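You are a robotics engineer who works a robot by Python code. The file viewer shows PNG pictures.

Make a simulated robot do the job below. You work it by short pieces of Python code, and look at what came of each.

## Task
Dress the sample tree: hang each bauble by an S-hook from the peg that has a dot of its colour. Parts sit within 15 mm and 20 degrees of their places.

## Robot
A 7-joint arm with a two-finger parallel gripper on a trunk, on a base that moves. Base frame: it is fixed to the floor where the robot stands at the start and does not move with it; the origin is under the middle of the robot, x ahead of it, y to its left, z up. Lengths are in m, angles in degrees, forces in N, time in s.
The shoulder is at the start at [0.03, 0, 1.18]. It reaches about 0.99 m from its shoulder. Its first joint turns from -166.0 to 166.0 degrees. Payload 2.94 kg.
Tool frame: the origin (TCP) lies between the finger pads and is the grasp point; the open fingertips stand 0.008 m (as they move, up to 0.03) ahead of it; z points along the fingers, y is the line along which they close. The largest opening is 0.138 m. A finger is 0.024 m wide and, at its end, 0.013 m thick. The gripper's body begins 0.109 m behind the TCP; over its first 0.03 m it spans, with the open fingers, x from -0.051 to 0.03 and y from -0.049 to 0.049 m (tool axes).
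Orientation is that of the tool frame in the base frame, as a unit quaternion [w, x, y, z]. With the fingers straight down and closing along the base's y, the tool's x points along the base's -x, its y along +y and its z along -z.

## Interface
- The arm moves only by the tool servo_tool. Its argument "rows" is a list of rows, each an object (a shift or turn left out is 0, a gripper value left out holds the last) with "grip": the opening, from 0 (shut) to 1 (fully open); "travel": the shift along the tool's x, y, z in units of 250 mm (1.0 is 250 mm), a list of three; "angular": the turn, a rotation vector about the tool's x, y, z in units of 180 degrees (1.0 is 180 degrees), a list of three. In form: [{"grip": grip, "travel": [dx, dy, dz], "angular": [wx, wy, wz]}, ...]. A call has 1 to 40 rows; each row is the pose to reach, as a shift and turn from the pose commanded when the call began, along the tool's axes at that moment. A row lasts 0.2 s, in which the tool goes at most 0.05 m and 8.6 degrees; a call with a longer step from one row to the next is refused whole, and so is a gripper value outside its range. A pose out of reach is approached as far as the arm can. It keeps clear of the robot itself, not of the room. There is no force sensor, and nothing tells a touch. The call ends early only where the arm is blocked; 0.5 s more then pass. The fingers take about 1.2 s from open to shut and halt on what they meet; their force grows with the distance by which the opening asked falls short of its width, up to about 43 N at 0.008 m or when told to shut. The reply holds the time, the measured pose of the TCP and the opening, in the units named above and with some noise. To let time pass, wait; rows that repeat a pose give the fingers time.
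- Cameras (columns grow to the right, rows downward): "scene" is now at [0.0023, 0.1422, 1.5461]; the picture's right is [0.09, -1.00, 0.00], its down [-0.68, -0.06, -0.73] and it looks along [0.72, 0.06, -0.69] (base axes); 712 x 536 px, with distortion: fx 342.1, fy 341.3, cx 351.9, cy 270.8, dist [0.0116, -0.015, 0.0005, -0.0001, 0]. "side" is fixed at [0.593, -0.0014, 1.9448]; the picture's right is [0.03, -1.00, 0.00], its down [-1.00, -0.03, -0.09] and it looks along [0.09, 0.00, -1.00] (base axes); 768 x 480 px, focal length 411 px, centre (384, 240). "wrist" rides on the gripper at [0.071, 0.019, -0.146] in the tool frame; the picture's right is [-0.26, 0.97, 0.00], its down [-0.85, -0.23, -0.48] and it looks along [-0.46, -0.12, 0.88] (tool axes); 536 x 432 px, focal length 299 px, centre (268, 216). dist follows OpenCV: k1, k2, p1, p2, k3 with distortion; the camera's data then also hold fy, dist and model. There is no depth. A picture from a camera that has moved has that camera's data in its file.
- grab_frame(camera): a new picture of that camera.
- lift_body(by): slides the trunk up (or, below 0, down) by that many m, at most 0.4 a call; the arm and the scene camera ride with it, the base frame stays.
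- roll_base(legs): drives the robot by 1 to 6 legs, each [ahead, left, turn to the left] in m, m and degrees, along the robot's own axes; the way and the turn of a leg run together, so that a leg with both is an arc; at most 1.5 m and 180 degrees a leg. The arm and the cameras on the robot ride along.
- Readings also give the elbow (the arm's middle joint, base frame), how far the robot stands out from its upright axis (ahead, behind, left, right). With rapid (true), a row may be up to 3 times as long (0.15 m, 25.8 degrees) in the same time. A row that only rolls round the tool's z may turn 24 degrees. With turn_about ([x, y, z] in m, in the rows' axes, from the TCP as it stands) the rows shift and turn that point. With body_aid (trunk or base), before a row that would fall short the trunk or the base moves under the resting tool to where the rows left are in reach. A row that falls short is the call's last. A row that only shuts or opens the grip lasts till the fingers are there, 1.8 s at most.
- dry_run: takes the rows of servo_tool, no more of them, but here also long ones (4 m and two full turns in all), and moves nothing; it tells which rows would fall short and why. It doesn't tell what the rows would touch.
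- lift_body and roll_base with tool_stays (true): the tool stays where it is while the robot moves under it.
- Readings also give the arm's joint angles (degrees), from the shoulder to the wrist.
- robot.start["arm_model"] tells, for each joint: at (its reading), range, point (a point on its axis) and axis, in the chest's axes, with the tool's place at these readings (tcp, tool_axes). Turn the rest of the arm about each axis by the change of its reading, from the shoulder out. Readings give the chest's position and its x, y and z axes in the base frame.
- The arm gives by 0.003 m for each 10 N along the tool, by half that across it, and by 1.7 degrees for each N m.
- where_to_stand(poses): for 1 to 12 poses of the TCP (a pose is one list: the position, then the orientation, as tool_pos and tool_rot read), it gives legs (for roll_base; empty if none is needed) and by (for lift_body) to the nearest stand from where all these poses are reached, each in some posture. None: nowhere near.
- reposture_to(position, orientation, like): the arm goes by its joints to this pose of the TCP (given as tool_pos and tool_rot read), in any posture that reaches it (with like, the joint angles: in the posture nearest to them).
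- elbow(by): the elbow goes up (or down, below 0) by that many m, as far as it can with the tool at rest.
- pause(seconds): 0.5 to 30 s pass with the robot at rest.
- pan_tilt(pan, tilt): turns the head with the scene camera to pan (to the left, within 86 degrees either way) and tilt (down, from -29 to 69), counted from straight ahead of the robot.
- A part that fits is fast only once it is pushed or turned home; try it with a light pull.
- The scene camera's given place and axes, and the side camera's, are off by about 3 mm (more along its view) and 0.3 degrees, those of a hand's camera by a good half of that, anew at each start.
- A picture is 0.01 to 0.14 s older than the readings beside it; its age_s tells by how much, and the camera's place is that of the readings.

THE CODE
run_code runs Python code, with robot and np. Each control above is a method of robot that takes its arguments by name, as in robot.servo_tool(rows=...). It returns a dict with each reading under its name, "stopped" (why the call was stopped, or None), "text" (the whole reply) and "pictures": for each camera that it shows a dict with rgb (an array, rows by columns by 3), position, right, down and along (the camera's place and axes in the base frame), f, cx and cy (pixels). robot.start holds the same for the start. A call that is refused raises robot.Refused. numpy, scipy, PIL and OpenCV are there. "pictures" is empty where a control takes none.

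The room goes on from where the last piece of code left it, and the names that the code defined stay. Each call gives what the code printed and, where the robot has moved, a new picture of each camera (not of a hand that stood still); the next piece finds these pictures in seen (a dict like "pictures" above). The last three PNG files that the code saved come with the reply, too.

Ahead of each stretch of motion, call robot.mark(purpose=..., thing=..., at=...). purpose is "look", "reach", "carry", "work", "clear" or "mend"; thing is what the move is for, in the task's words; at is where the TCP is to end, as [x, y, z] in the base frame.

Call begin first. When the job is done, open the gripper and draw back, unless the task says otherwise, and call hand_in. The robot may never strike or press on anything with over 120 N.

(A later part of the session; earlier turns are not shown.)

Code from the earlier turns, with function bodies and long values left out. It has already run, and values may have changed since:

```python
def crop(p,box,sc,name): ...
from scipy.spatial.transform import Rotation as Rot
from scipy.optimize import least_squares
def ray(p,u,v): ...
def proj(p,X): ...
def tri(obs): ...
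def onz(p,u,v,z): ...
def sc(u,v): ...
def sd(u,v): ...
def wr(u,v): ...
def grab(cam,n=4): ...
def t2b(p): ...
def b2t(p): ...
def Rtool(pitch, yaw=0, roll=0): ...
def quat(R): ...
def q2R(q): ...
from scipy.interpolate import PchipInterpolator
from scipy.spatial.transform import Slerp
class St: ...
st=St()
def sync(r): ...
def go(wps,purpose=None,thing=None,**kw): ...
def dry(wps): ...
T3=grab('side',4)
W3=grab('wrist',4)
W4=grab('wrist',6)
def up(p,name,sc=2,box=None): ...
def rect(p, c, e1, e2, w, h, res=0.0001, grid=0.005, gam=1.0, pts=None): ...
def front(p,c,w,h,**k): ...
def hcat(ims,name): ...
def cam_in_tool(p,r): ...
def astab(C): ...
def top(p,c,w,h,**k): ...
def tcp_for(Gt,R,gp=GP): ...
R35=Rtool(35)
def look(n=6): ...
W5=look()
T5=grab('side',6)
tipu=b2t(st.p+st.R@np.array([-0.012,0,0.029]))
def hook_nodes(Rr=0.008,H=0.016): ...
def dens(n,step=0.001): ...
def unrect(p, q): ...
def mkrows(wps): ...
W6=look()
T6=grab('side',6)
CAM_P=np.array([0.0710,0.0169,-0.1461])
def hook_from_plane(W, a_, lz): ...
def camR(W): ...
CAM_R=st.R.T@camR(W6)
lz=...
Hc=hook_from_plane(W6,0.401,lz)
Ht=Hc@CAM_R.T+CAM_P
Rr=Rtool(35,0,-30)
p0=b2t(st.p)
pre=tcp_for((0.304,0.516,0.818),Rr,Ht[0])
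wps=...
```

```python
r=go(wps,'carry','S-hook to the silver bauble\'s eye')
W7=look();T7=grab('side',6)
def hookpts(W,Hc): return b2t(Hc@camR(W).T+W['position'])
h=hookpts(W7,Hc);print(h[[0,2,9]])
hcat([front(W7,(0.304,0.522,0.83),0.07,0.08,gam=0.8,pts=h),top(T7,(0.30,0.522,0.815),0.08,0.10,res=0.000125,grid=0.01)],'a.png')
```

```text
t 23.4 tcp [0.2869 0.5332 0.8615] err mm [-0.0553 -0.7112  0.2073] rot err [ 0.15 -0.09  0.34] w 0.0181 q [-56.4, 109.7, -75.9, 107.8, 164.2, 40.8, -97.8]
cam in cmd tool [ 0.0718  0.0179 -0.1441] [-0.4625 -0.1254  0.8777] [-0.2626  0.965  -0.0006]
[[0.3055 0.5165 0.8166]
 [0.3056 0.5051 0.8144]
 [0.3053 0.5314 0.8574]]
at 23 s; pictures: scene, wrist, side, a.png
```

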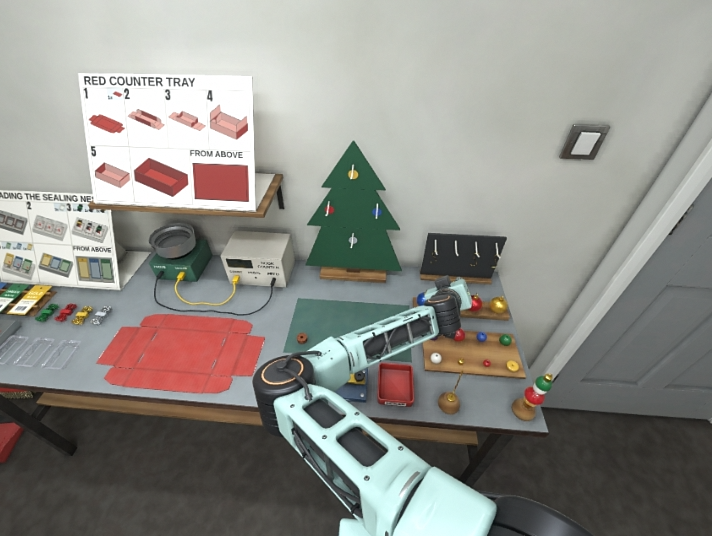

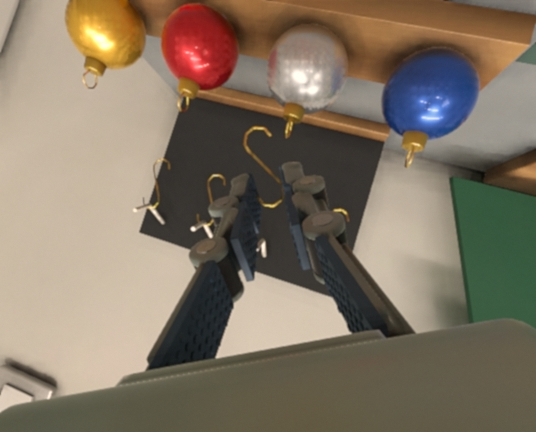

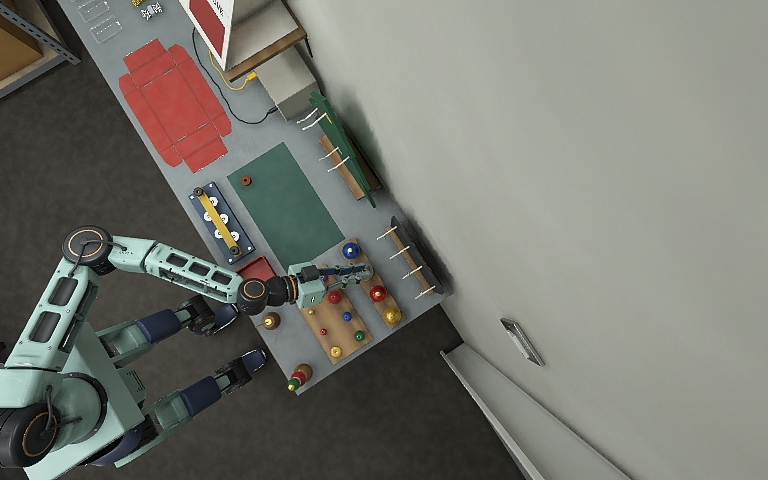

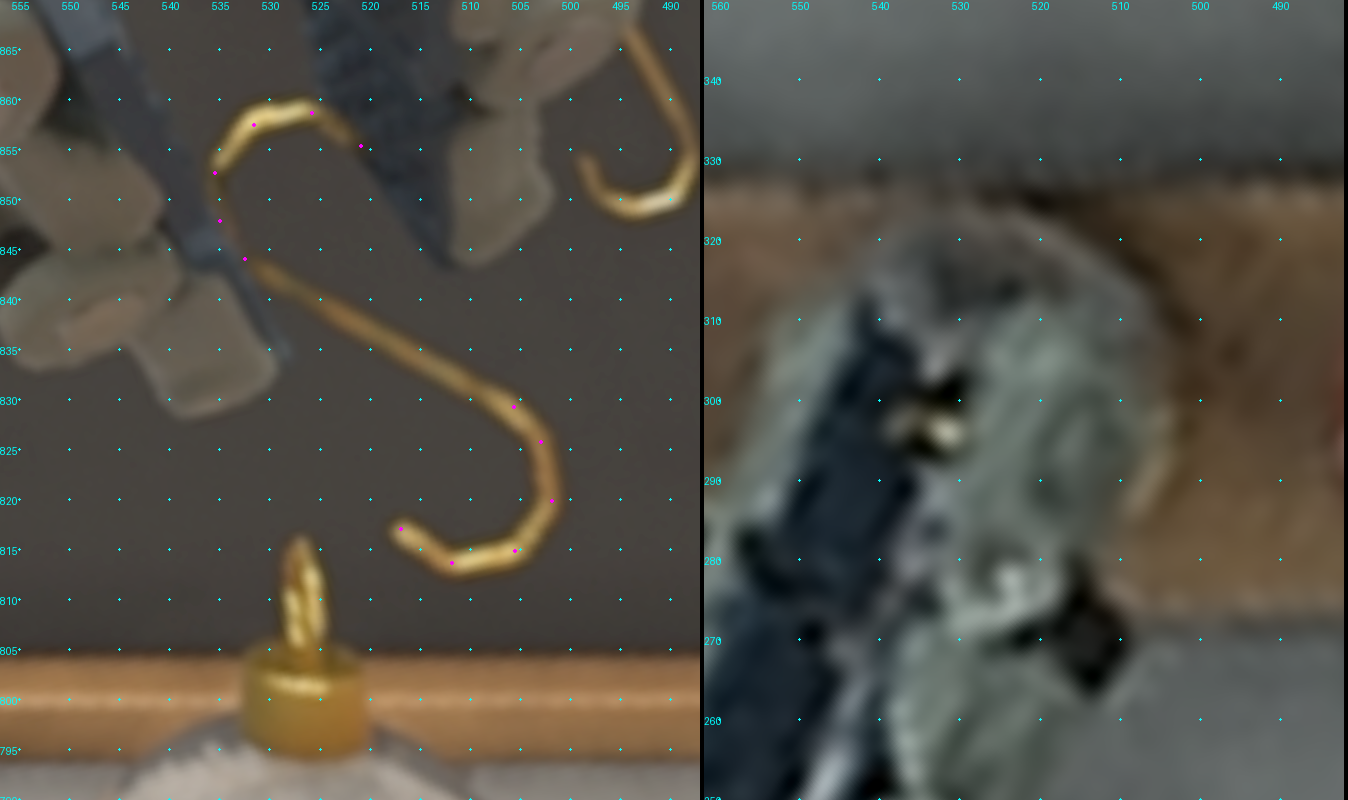

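```python
from scipy.ndimage import map_coordinates, gaussian_filter
def sample(p,uv,sig=0.0):
    im=p['rgb'].astype(float)
    if sig: im=gaussian_filter(im,(sig,sig,0))
    return np.stack([map_coordinates(im[...,c],[uv[...,1],uv[...,0]],order=3,mode='nearest') for c in range(3)],-1)
def fit_ball(p,Xt,rad=0.024,rng=0.16,skip=None):
    o=np.array(p['position']);d=t2b(Xt)-o;dist=np.linalg.norm(d);d/=dist;al=np.arcsin(rad/dist)
    H,Wd=p['rgb'].shape[:2]
    for it in range(3):
        e1=np.cross(d,np.array(p['down']));e1/=np.linalg.norm(e1);e2=np.cross(d,e1)
        ph=np.linspace(0,2*np.pi,90,endpoint=False);rr=al*(1+np.linspace(-1,1,41)*(rng if it==0 else rng*0.6))
        D=np.cos(rr)[None,:,None]*d+np.sin(rr)[None,:,None]*(np.cos(ph)[:,None,None]*e1+np.sin(ph)[:,None,None]*e2)
        uv=proj(p,o+D.reshape(-1,3)).reshape(90,41,2)
        I=sample(p,uv,0.5);g=np.linalg.norm(np.gradient(I,axis=1),axis=2)
        k=g[:,1:-1].argmax(1)+1;ok=(uv[...,0].min(1)>1)&(uv[...,1].min(1)>1)&(uv[...,0].max(1)<Wd-2)&(uv[...,1].max(1)<H-2)&(k>1)&(k<39)
        E=D[np.arange(90),k][ok]
        f=lambda x:(np.arccos(E@((d+x[0]*e1+x[1]*e2)/np.linalg.norm(d+x[0]*e1+x[1]*e2)))-x[2])*p['f']
        s=least_squares(f,[0,0,al],loss='cauchy',f_scale=0.25)
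        d=d+s.x[0]*e1+s.x[1]*e2;d/=np.linalg.norm(d);al=s.x[2]
    return d,al,np.median(np.abs(s.fun)),ok.sum()
BL={'blue':0.600,'silver':0.528,'red':0.456,'gold':0.384}
views={'W3':W3,'W4':W4,'W7':W7}
F={}
for b,l in BL.items():
    for vn,W in views.items():
        F[b,vn]=fit_ball(W,(0.305,l-0.001,0.774))
    ob=[(views[vn],*proj(views[vn],views[vn]['position']+F[b,vn][0])) for vn in views]
    X,e=tri(ob);X2,e2=tri(ob[1:])
    print(b,b2t(X),e,'W4+W7',b2t(X2),'radii',[round(np.linalg.norm(X-views[vn]['position'])*np.sin(F[b,vn][1])*1000,2) for vn in views],[(round(F[b,vn][2],2),int(F[b,vn][3])) for vn in views])
    d,al,m,n=fit_ball(T3,(0.299,l+0.0005,0.774),rng=0.25);Xs=T3['position']+d*(0.774-T3['position'][2])/d[2];print('   side',b2t(Xs),np.linalg.norm(Xs-T3['position'])*np.sin(al),m)
hcat([front(W7,(0.307,l,0.80),0.03,0.04,res=0.00008,gam=0.8) for l in(0.599,0.527,0.455,0.383)],'a.png')
print(r['elbow'],b2t(r['elbow']),b2t(W7['position']))
```

```text
blue [0.2978 0.5982 0.7772] [0.0007, 0.0012, 0.0014] W4+W7 [0.3014 0.5988 0.7751] radii [np.float64(23.11), np.float64(23.9), np.float64(23.42)] [(np.float64(0.09), 89), (np.float64(0.18), 55), (np.float64(0.18), 83)]
   side [0.2978 0.601  0.774 ] 0.02376074990418919 0.12178562105175125
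silver [0.2991 0.5277 0.7756] [0.0005, 0.0015, 0.0011] W4+W7 [0.3055 0.5272 0.7716] radii [np.float64(24.5), np.float64(24.58), np.float64(23.32)] [(np.float64(0.12), 81), (np.float64(0.16), 86), (np.float64(0.63), 80)]
   side [0.2989 0.5287 0.774 ] 0.024267629478034347 0.23624194585116964
red [0.2983 0.4572 0.7766] [0.0014, 0.0012, 0.0011] W4+W7 [0.305  0.4545 0.7728] radii [np.float64(22.97), np.float64(23.85), np.float64(23.6)] [(np.float64(0.1), 88), (np.float64(0.29), 90), (np.float64(0.28), 77)]
   side [0.2977 0.4568 0.774 ] 0.023759987355425057 0.12628070165739907
gold [0.3019 0.3834 0.7734] [0.0019, 0.0012, 0.0012] W4+W7 [0.3076 0.3795 0.7704] radii [np.float64(23.98), np.float64(24.6), np.float64(24.4)] [(np.float64(0.18), 83), (np.float64(0.25), 82), (np.float64(0.15), 55)]
   side [0.2998 0.3849 0.774 ] 0.024041698054635584 0.1825731694459764
[0.6282, 0.6299, 1.0485] [-0.1602  0.8751  1.0485] [0.1277 0.5614 0.873 ]
at 23 s; pictures: a.png
```

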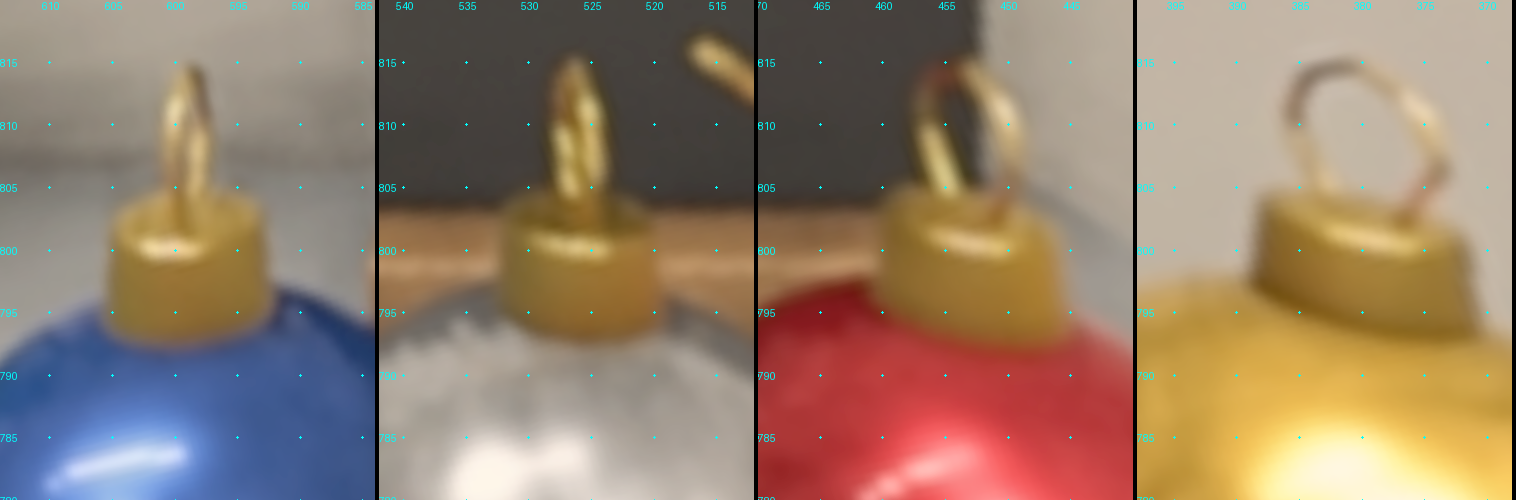

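```python
def cur_tool_pts(W,Hc):
    # hook points in the commanded tool frame, as they really are now
    return (Hc@camR(W).T+W['position']-st.p)@st.R
Ht=cur_tool_pts(W7,Hc)
E=np.array([0.3053,0.5265,0.8093])
wps=[(tcp_for(E+[0,-0.005,0.0003],Rr,Ht[0]),Rr,None,4),(tcp_for(E+[0,0.001,0.0008],Rr,Ht[0]),Rr,None,3),(tcp_for(E+[0,0.002,-0.0005],Rr,Ht[1]),Rr,None,3)]
r=go(wps,'work','S-hook through the silver bauble\'s eye')
W8=look();T8=grab('side',6)
h=hookpts(W8,Hc);print(h[[0,1,2,9]])
hcat([front(W8,(0.3053,0.527,0.82),0.05,0.05,res=0.00006,gam=0.8,pts=h),top(T8,(0.30,0.53,0.83),0.08,0.10,res=0.000125,grid=0.01)],'a.png')
```

```text
t 25.6 tcp [0.2852 0.5491 0.8573] err mm [-1.4776 -1.9532  0.3491] rot err [ 0.21 -0.14  0.22] w 0.0181 q [-58.6, 110.4, -75.9, 107.3, 163.3, 38.9, -95.2]
cam in cmd tool [ 0.0724  0.0183 -0.1456] [-0.4612 -0.1255  0.8784] [-0.2637  0.9645 -0.0006]
[[0.3036 0.5341 0.8121]
 [0.3037 0.5289 0.8086]
 [0.3037 0.5226 0.8098]
 [0.3035 0.5489 0.8529]]
at 26 s; pictures: scene, wrist, side, a.png
```

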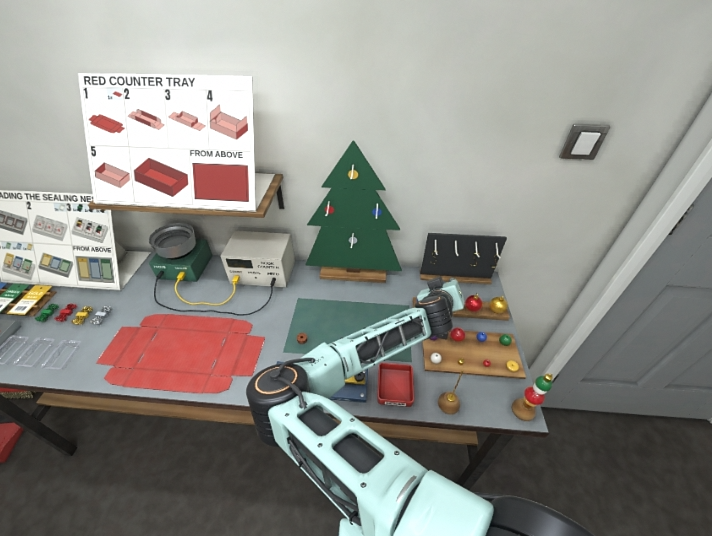

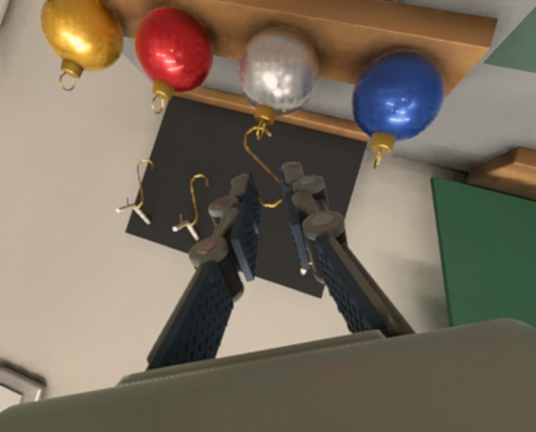

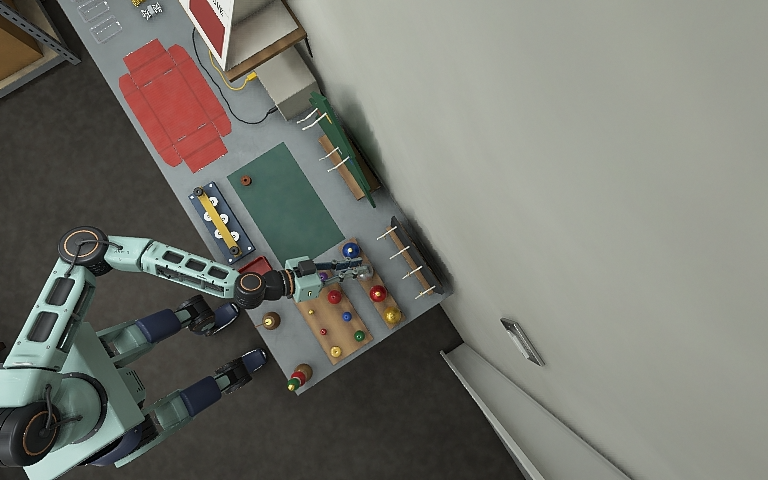

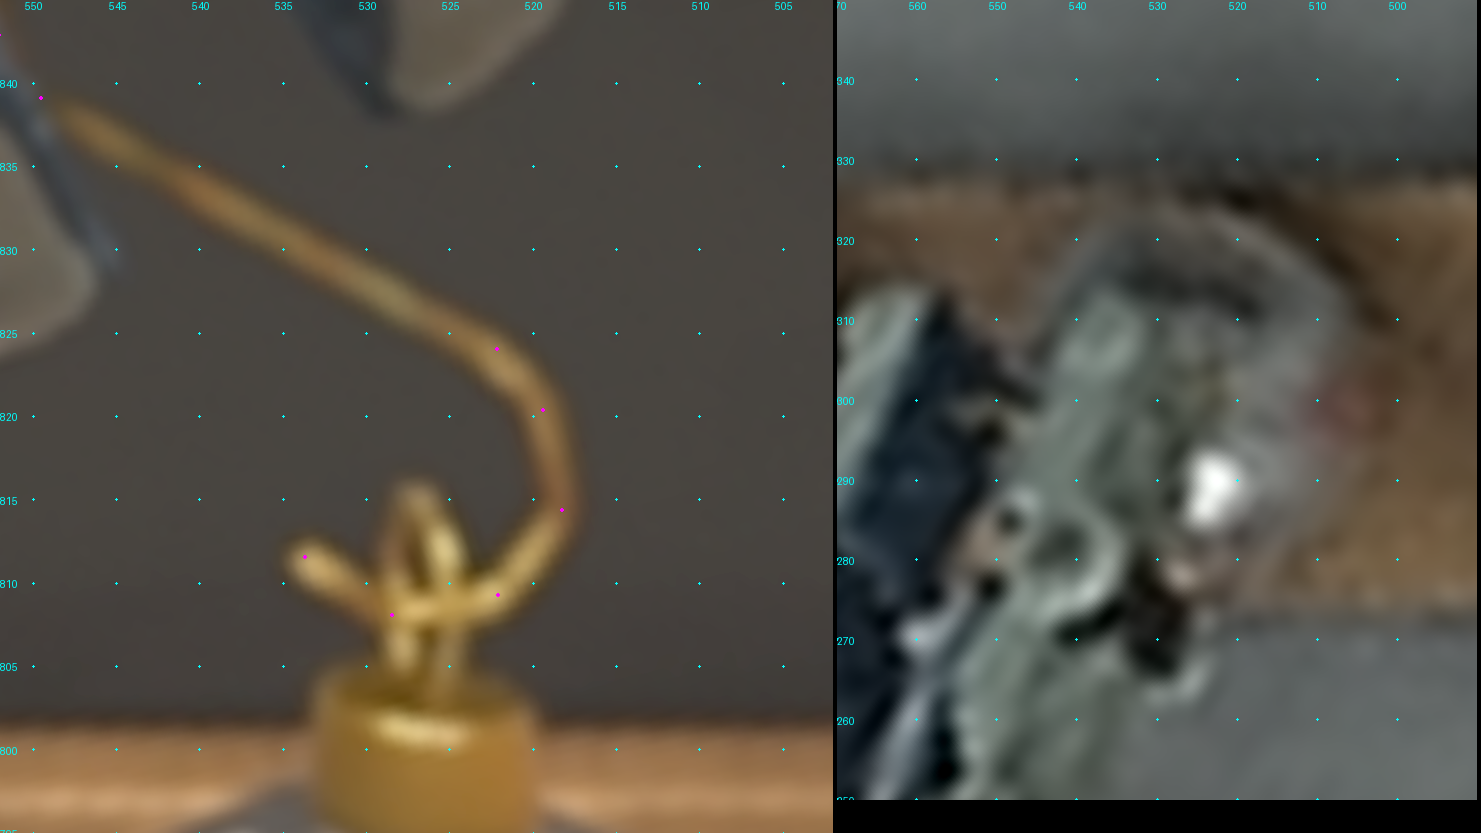

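```python
Ht=cur_tool_pts(W8,Hc)
wps=[(tcp_for(E+[0,0,0.001],Rtool(35,0,-15),Ht[2]),Rtool(35,0,-15),None,3),(tcp_for(E+[0,0,0.005],R35,Ht[2]),R35,None,3),(tcp_for(E+[0,0,0.015],R35,Ht[2]),R35,None,2),(tcp_for(E+[0,0,0.06],R35,Ht[2]),R35,None,4)]
w2=wps+[(tcp_for((0.31,0.62,0.955),R35,Ht[9]),R35,None,5),(tcp_for((0.335,0.826,0.925),R35,Ht[9]),R35,None,8),(tcp_for((0.385,0.826,0.91),R35,Ht[9]),R35,None,4)]
dry(w2)
r=go(wps,'carry','silver bauble on its S-hook')
W9=look();T9=grab('side',2)
h=hookpts(W9,Hc);print(h[[0,1,2,9]])
hcat([front(W9,(h[2][0],0.527,0.865),0.08,0.13,res=0.00015,gam=0.8,pts=h)],'a.png')
```

```text
every row is in reach
t 28.4 tcp [0.2878 0.5264 0.9246] err mm [-0.5558 -1.1588  0.2872] rot err [-0.1   0.08 -0.08] w 0.0181 q [-42.6, 91.1, -75.5, 111.2, 153.5, 65.3, -89.2]
cam in cmd tool [ 0.0711  0.0176 -0.1466] [-0.4564 -0.1304  0.8801] [-0.2644  0.9644  0.0058]
[[0.3047 0.5336 0.8777]
 [0.3047 0.5309 0.8721]
 [0.3047 0.5248 0.87  ]
 [0.3048 0.5262 0.9204]]
at 28 s; pictures: scene, wrist, side, a.png
```

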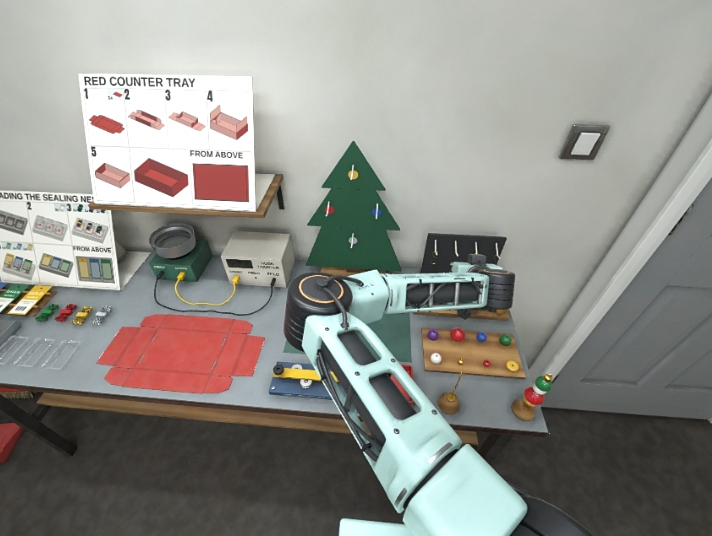

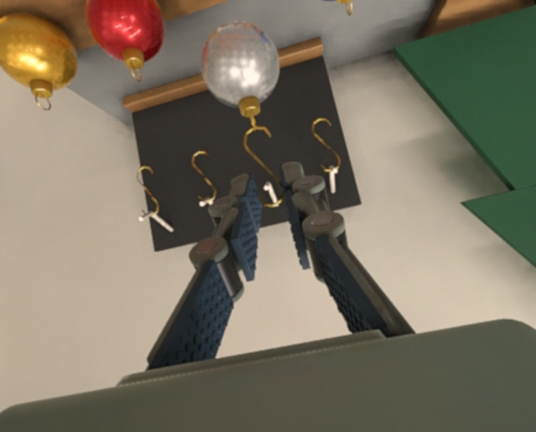

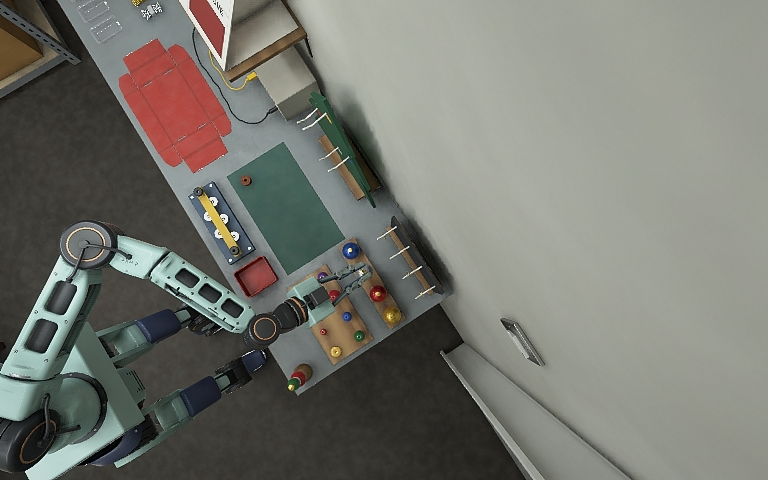

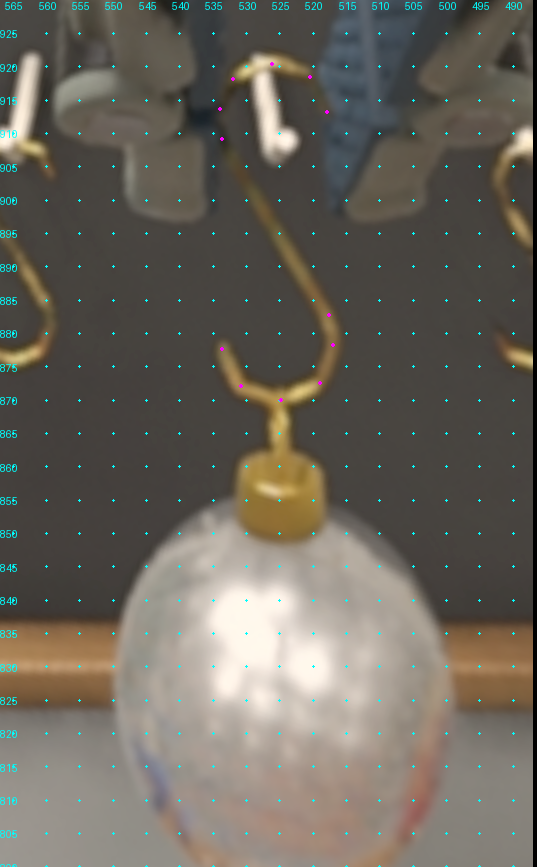

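```python
from scipy.interpolate import CubicHermiteSpline
def herm(ts,y):
    y=np.array(y,float);d=PchipInterpolator(ts,y).derivative()(ts) if len(ts)>2 else np.zeros_like(y)
    d[0]=0;d[-1]=0
    return CubicHermiteSpline(ts,y,d)
def mkrows(wps):
    ts=[0];ps=[st.p];Rs=[st.R];gs=[st.g];gl=[]
    for p,R,g,n in wps:
        ts.append(ts[-1]+n);ps.append(ps[-1] if p is None else t2b(p));Rs.append(Rs[-1] if R is None else R);gs.append(gs[-1] if g is None else g);gl+=[gs[-1]]*n
    f=herm(ts,b2t(np.array(ps)));fr=herm(ts,[Rot.from_matrix(st.R.T@R).as_rotvec()/np.pi for R in Rs])
    rows=[{'grip':float(gl[t-1]),'travel':[float(v) for v in st.R.T@(t2b(f(t))-st.p)/0.25],'angular':[float(v) for v in fr(t)]} for t in range(1,ts[-1]+1)]
    return rows,ps[-1],Rs[-1],gs[-1]
Ht=cur_tool_pts(W9,Hc)
wps=[(tcp_for((0.305,0.575,0.953),R35,Ht[9]),R35,None,5),(tcp_for((0.312,0.70,0.953),R35,Ht[9]),R35,None,5),(tcp_for((0.345,0.826,0.919),R35,Ht[9]),R35,None,8)]
r=go(wps,'carry','silver bauble to the silver peg')
W10=look();T10=grab('side',6)
h=hookpts(W10,Hc);print(h[[0,1,2,9]])
hcat([front(W10,(0.385,0.826,0.90),0.07,0.09,gam=0.8,pts=h),top(T10,(0.375,0.826,0.912),0.08,0.11,res=0.000125,grid=0.01)],'a.png')
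```

```text
t 32.4 tcp [0.3285 0.8258 0.9232] err mm [-0.0099 -1.6654  0.3089] rot err [-0.21 -0.04 -0.31] w 0.0181 q [-66.9, 85.4, -68.3, 93.3, 139.2, 24.9, -64.8]
cam in cmd tool [ 0.0697  0.0168 -0.1461] [-0.4591 -0.1309  0.8786] [-0.2613  0.9653  0.0072]
[[0.3463 0.8323 0.8777]
 [0.3463 0.8296 0.8721]
 [0.3463 0.8235 0.8701]
 [0.3463 0.8251 0.9205]]
at 32 s; pictures: scene, wrist, side, a.png
```

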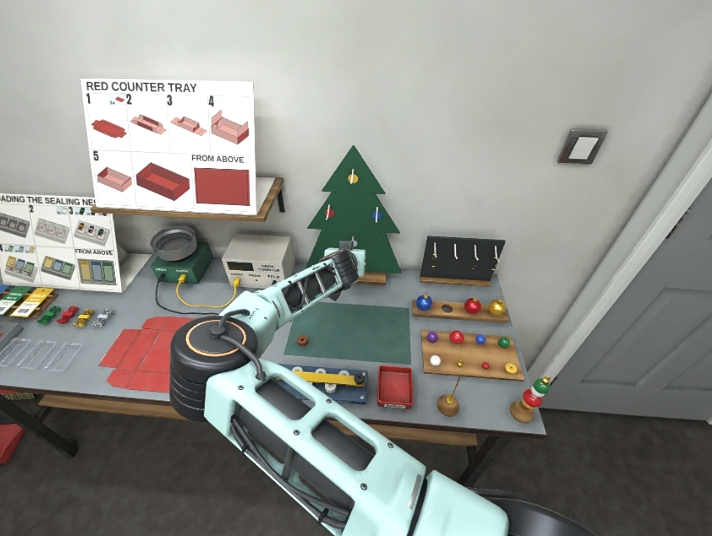

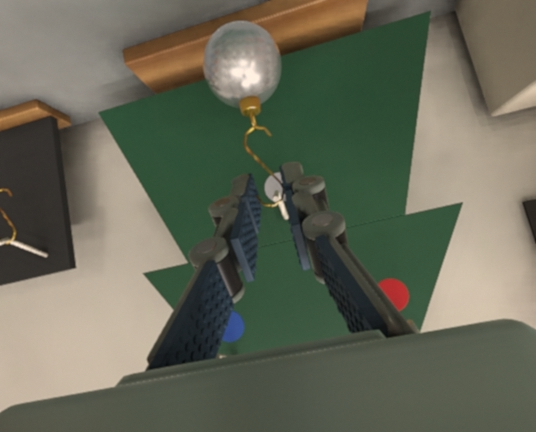

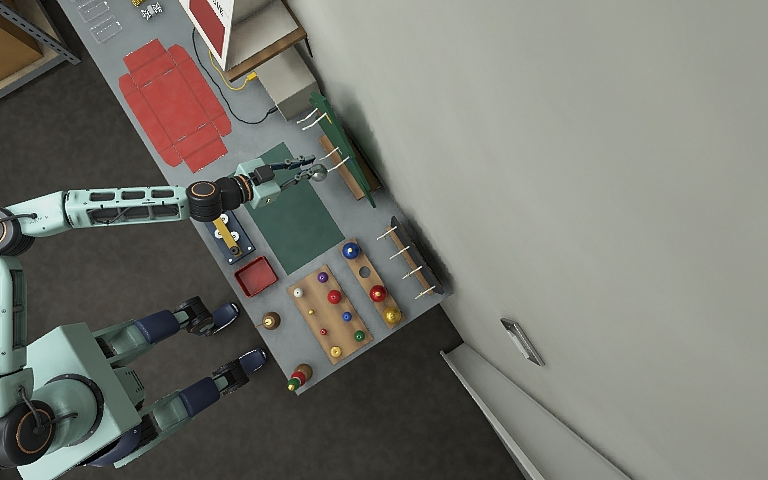

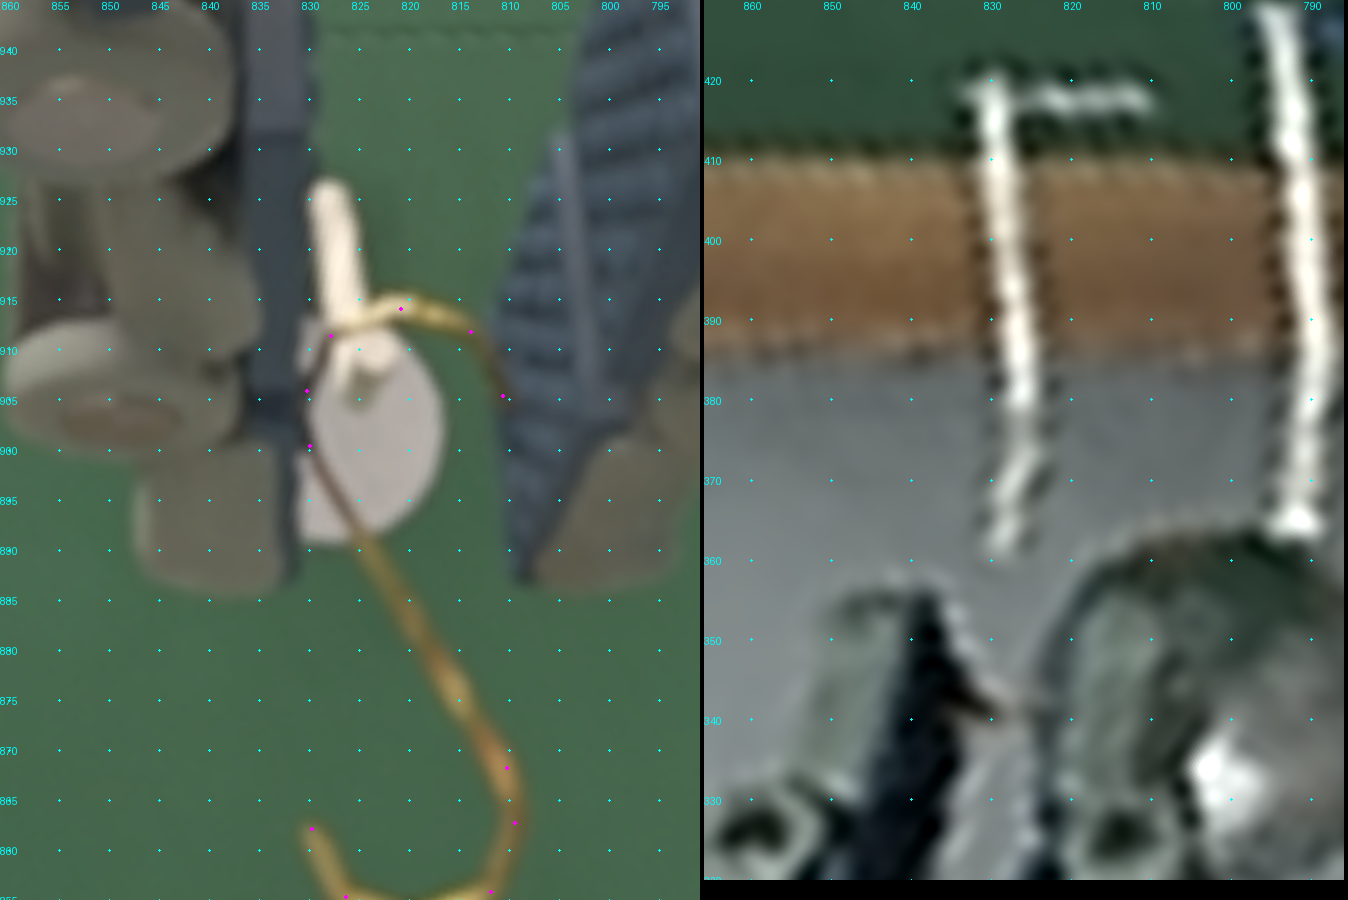

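```python
Ht=cur_tool_pts(W10,Hc)
wps=[(tcp_for((0.376,0.8252,0.9195),R35,Ht[9]),R35,None,5),(tcp_for((0.3843,0.8252,0.9102),R35,Ht[9]),R35,None,4)]
r=go(wps,'carry','silver bauble onto the silver peg')
W11=look();T11=grab('side',6)
h=hookpts(W11,Hc);print(h[[0,1,2,9]])
hcat([front(W11,(0.385,0.826,0.895),0.06,0.08,gam=0.8,pts=h),top(T11,(0.375,0.826,0.908),0.08,0.10,res=0.000125,grid=0.01)],'a.png')
```

```text
t 34.7 tcp [0.3668 0.826  0.912 ] err mm [ 0.2038 -1.525  -0.6297] rot err [-0.19  0.15 -0.24] w 0.0181 q [-60.4, 85.9, -66.1, 84.0, 134.9, 21.5, -62.3]
cam in cmd tool [ 0.0709  0.0178 -0.1449] [-0.4593 -0.1306  0.8787] [-0.2617  0.9651  0.0066]
[[0.3847 0.8336 0.8659]
 [0.3847 0.8309 0.8603]
 [0.3847 0.8248 0.8582]
 [0.3847 0.8263 0.9086]]
at 35 s; pictures: scene, wrist, side, a.png
```

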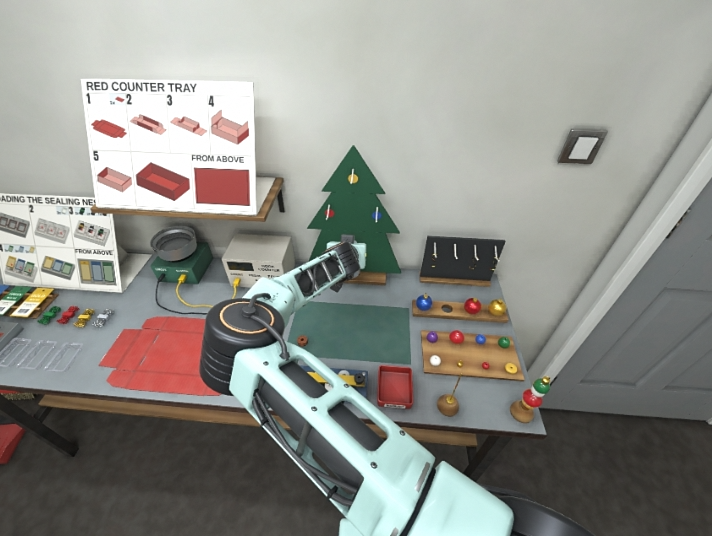

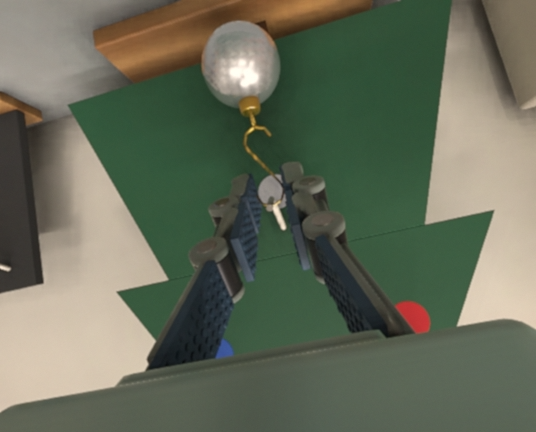

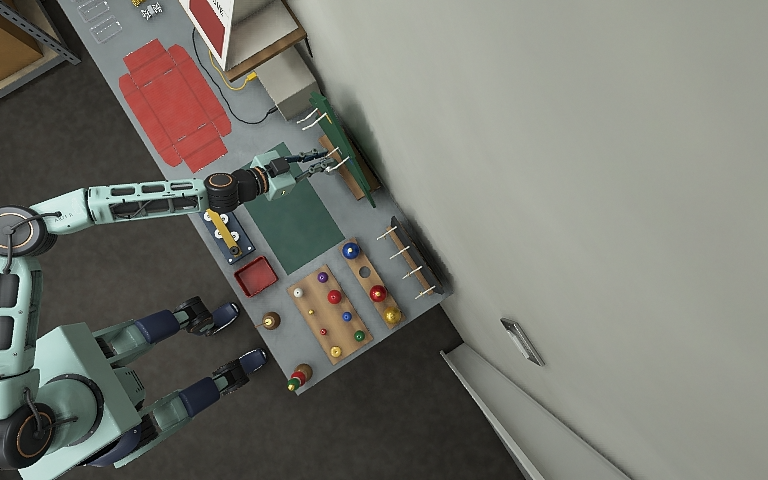

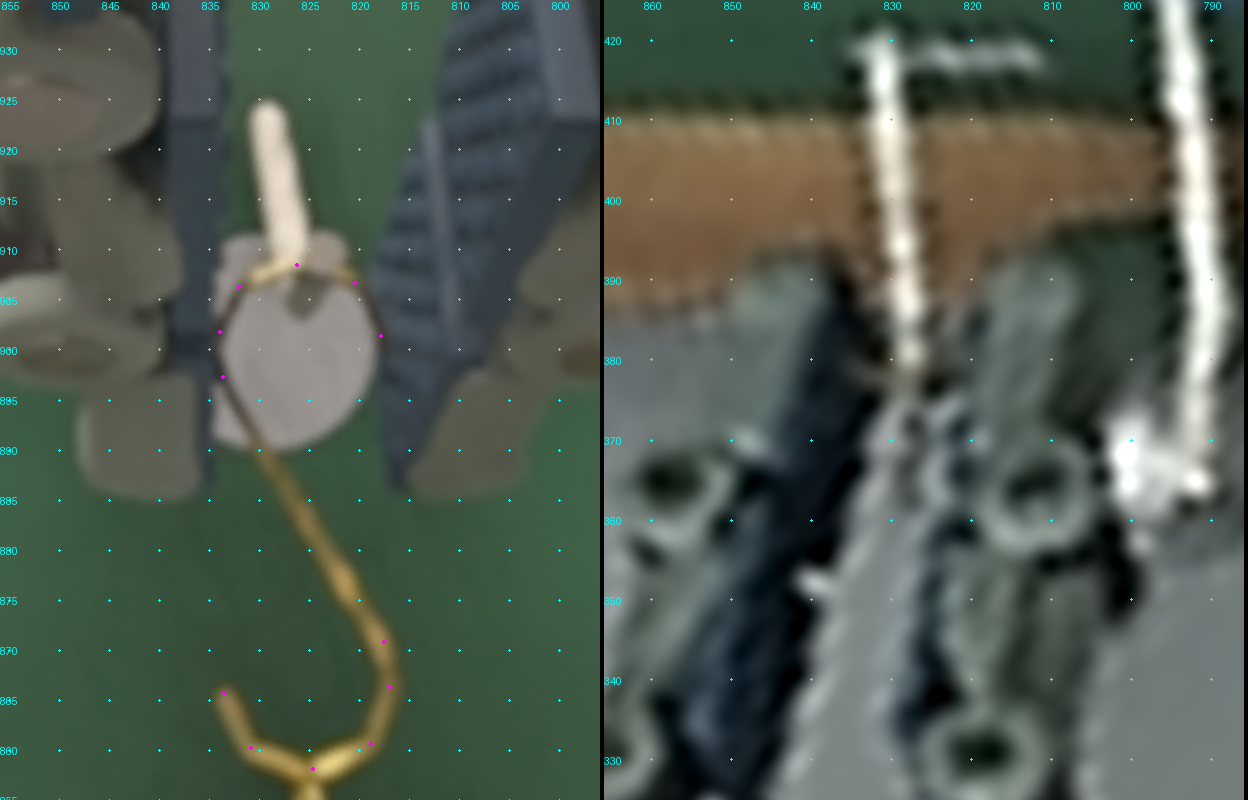

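```python
p0=b2t(st.p)
wps=[(None,None,0.22,1),(p0+[-0.055,0,0.003],None,None,4)]
r=go(wps,'clear','silver bauble on its peg')
W12=look()
hcat([front(W12,(0.385,0.826,0.865),0.08,0.13,res=0.00015,gam=0.8)],'a.png')
```

```text
t 36.6 tcp [0.3109 0.826  0.9163] err mm [-0.6357 -1.5392  0.6703] rot err [-0.17 -0.01 -0.17] w 0.0301 q [-69.7, 87.2, -69.3, 96.7, 142.1, 26.7, -65.0]
cam in cmd tool [ 0.0704  0.0174 -0.1457] [-0.4601 -0.129   0.8784] [-0.2629  0.9648  0.004 ]
at 37 s; pictures: scene, wrist, side, a.png
```

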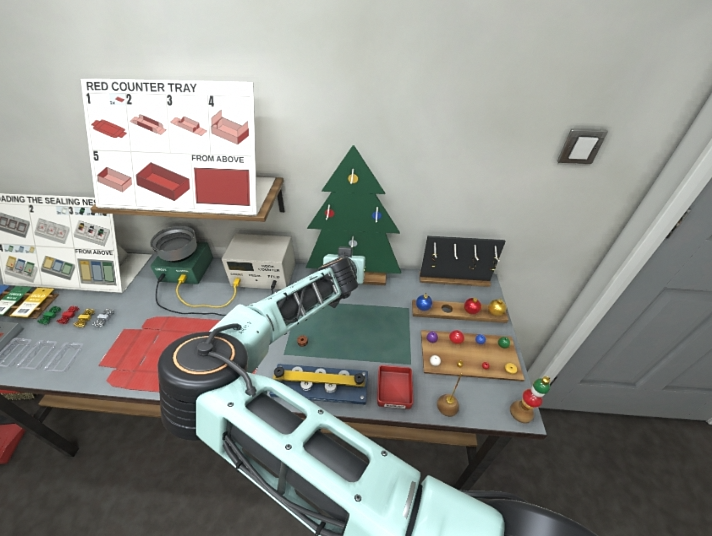

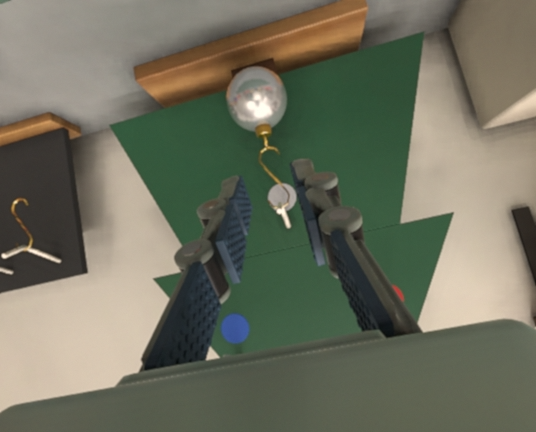

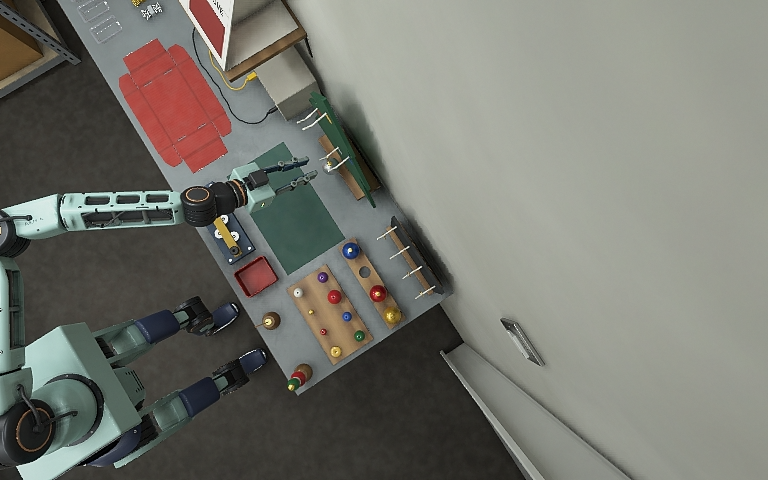

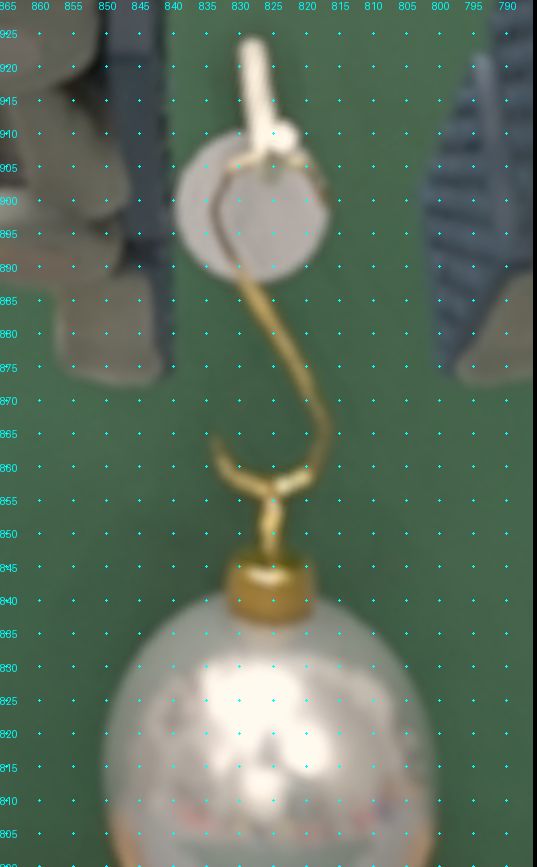

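```python
hcat([front(W12,(0.4016,0.577,0.864),0.035,0.065,gam=0.7),front(W10,(0.4016,0.577,0.864),0.035,0.065,gam=0.7),front(W5,(0.4016,0.577,0.864),0.035,0.065,gam=0.7)],'a.png')
hcat([front(W8,(0.4016,0.456,0.864),0.035,0.065,gam=0.7),front(W5,(0.4016,0.456,0.864),0.035,0.065,gam=0.7),front(W8,(0.4016,0.395,0.864),0.035,0.065,gam=0.7),front(W5,(0.4016,0.395,0.864),0.035,0.065,gam=0.7)],'b.png')
hcat([front(W8,(0.3045,l,0.805),0.025,0.03,res=0.00007,gam=0.8) for l in(0.599,0.454,0.381)]+[front(W9,(0.3045,0.454,0.805),0.025,0.03,res=0.00007,gam=0.8)],'c.png')
for W in (W4,W5,W7,W8,W9,W10,W12):print(b2t(W['position']))
```

```text
[0.0985 0.5357 0.9277]
[0.2201 0.5339 0.917 ]
[0.1277 0.5614 0.873 ]
[0.1259 0.579  0.8687]
[0.1274 0.5452 0.9501]
[0.1688 0.8442 0.9496]
[0.1518 0.845  0.9415]
at 37 s; pictures: a.png, b.png, c.png
```

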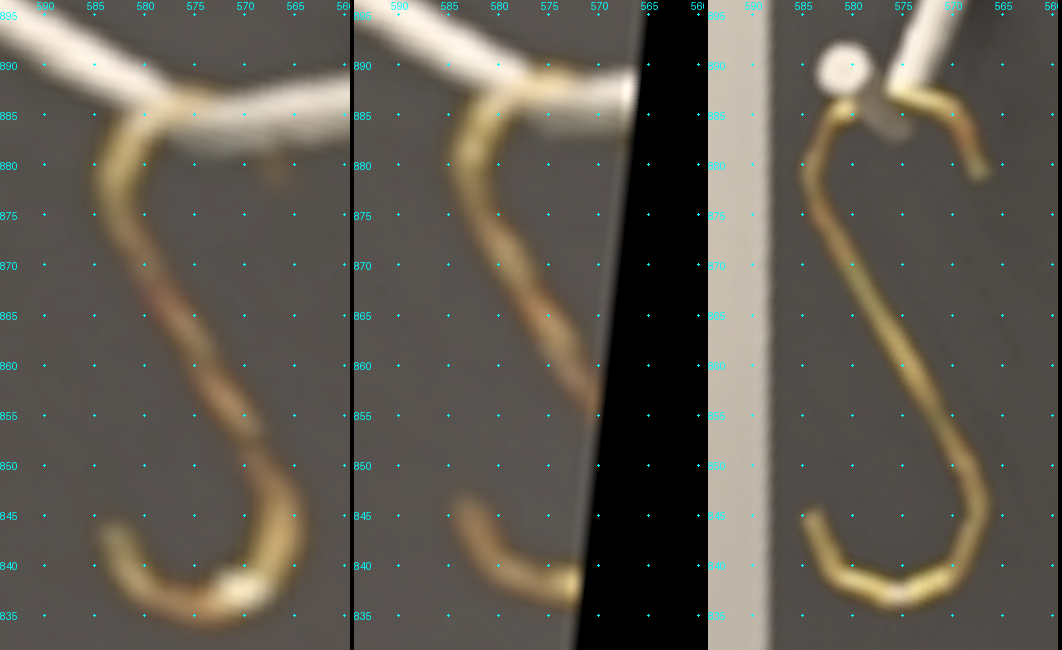

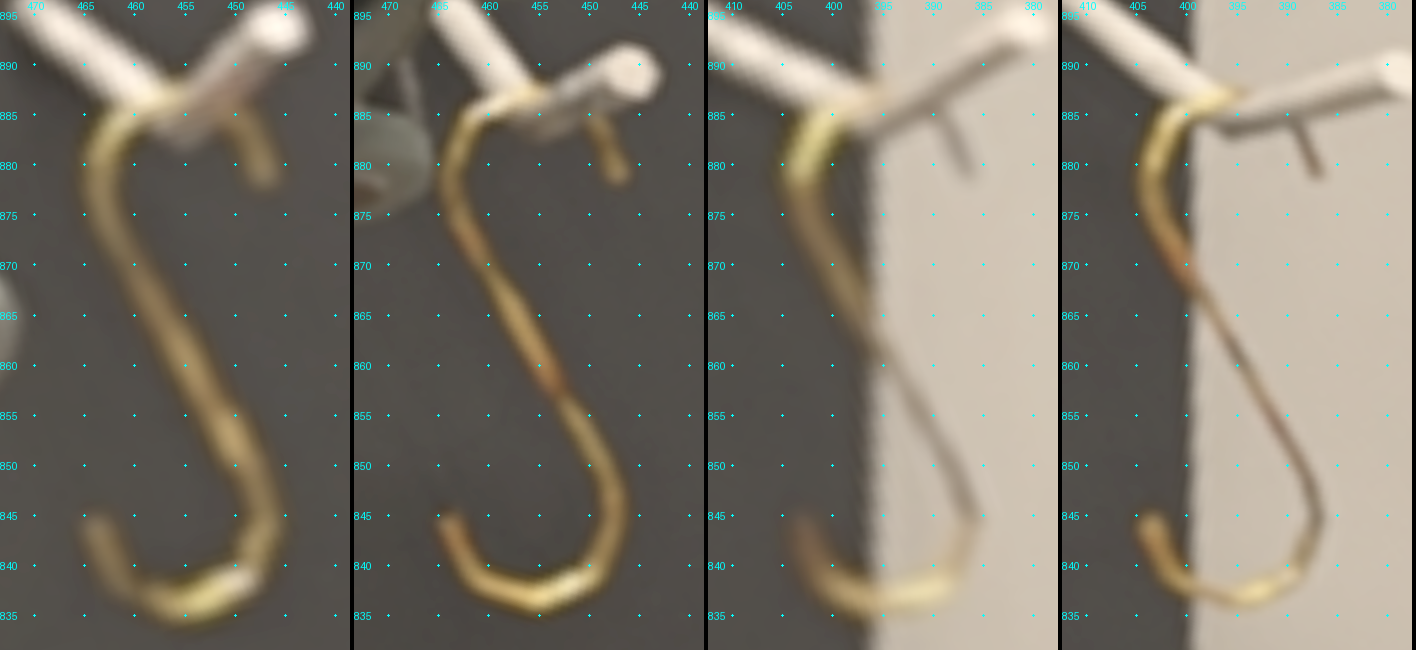

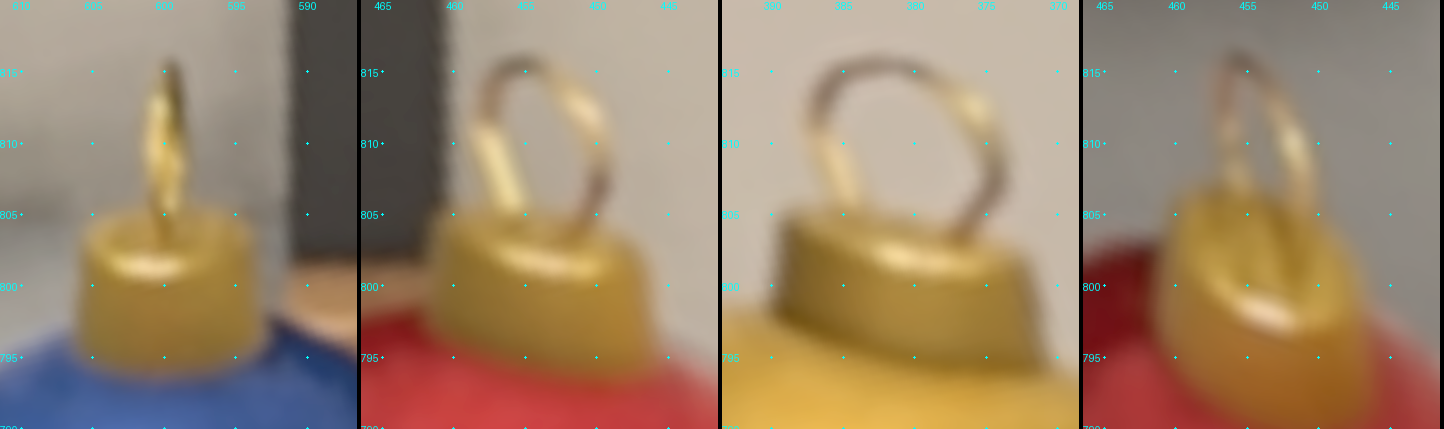

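```python
wps=[(tcp_for((0.328,0.70,0.90),R35),R35,None,5),(tcp_for((0.352,0.579,0.884),R35),R35,None,5),(tcp_for((0.399,0.577,0.8805),R35),R35,None,4)]
dry(wps)
r=go(wps,'reach','S-hook for the blue bauble')
W13=look()
hcat([front(W13,(0.4013,0.577,0.868),0.07,0.08,gam=0.7),front(W13,(0.4013,0.456,0.868),0.04,0.08,gam=0.7)],'a.png')
```

```text
every row is in reach
t 39.8 tcp [0.385  0.5759 0.8918] err mm [ 0.7944 -1.068   0.9756] rot err [-0.17 -0.01 -0.17] w 0.0301 q [-39.9, 97.9, -76.6, 88.7, 153.1, 50.0, -77.5]
cam in cmd tool [ 0.0709  0.016  -0.1468] [-0.4589 -0.1285  0.8792] [-0.2624  0.965   0.004 ]
at 40 s; pictures: scene, wrist, side, a.png
```

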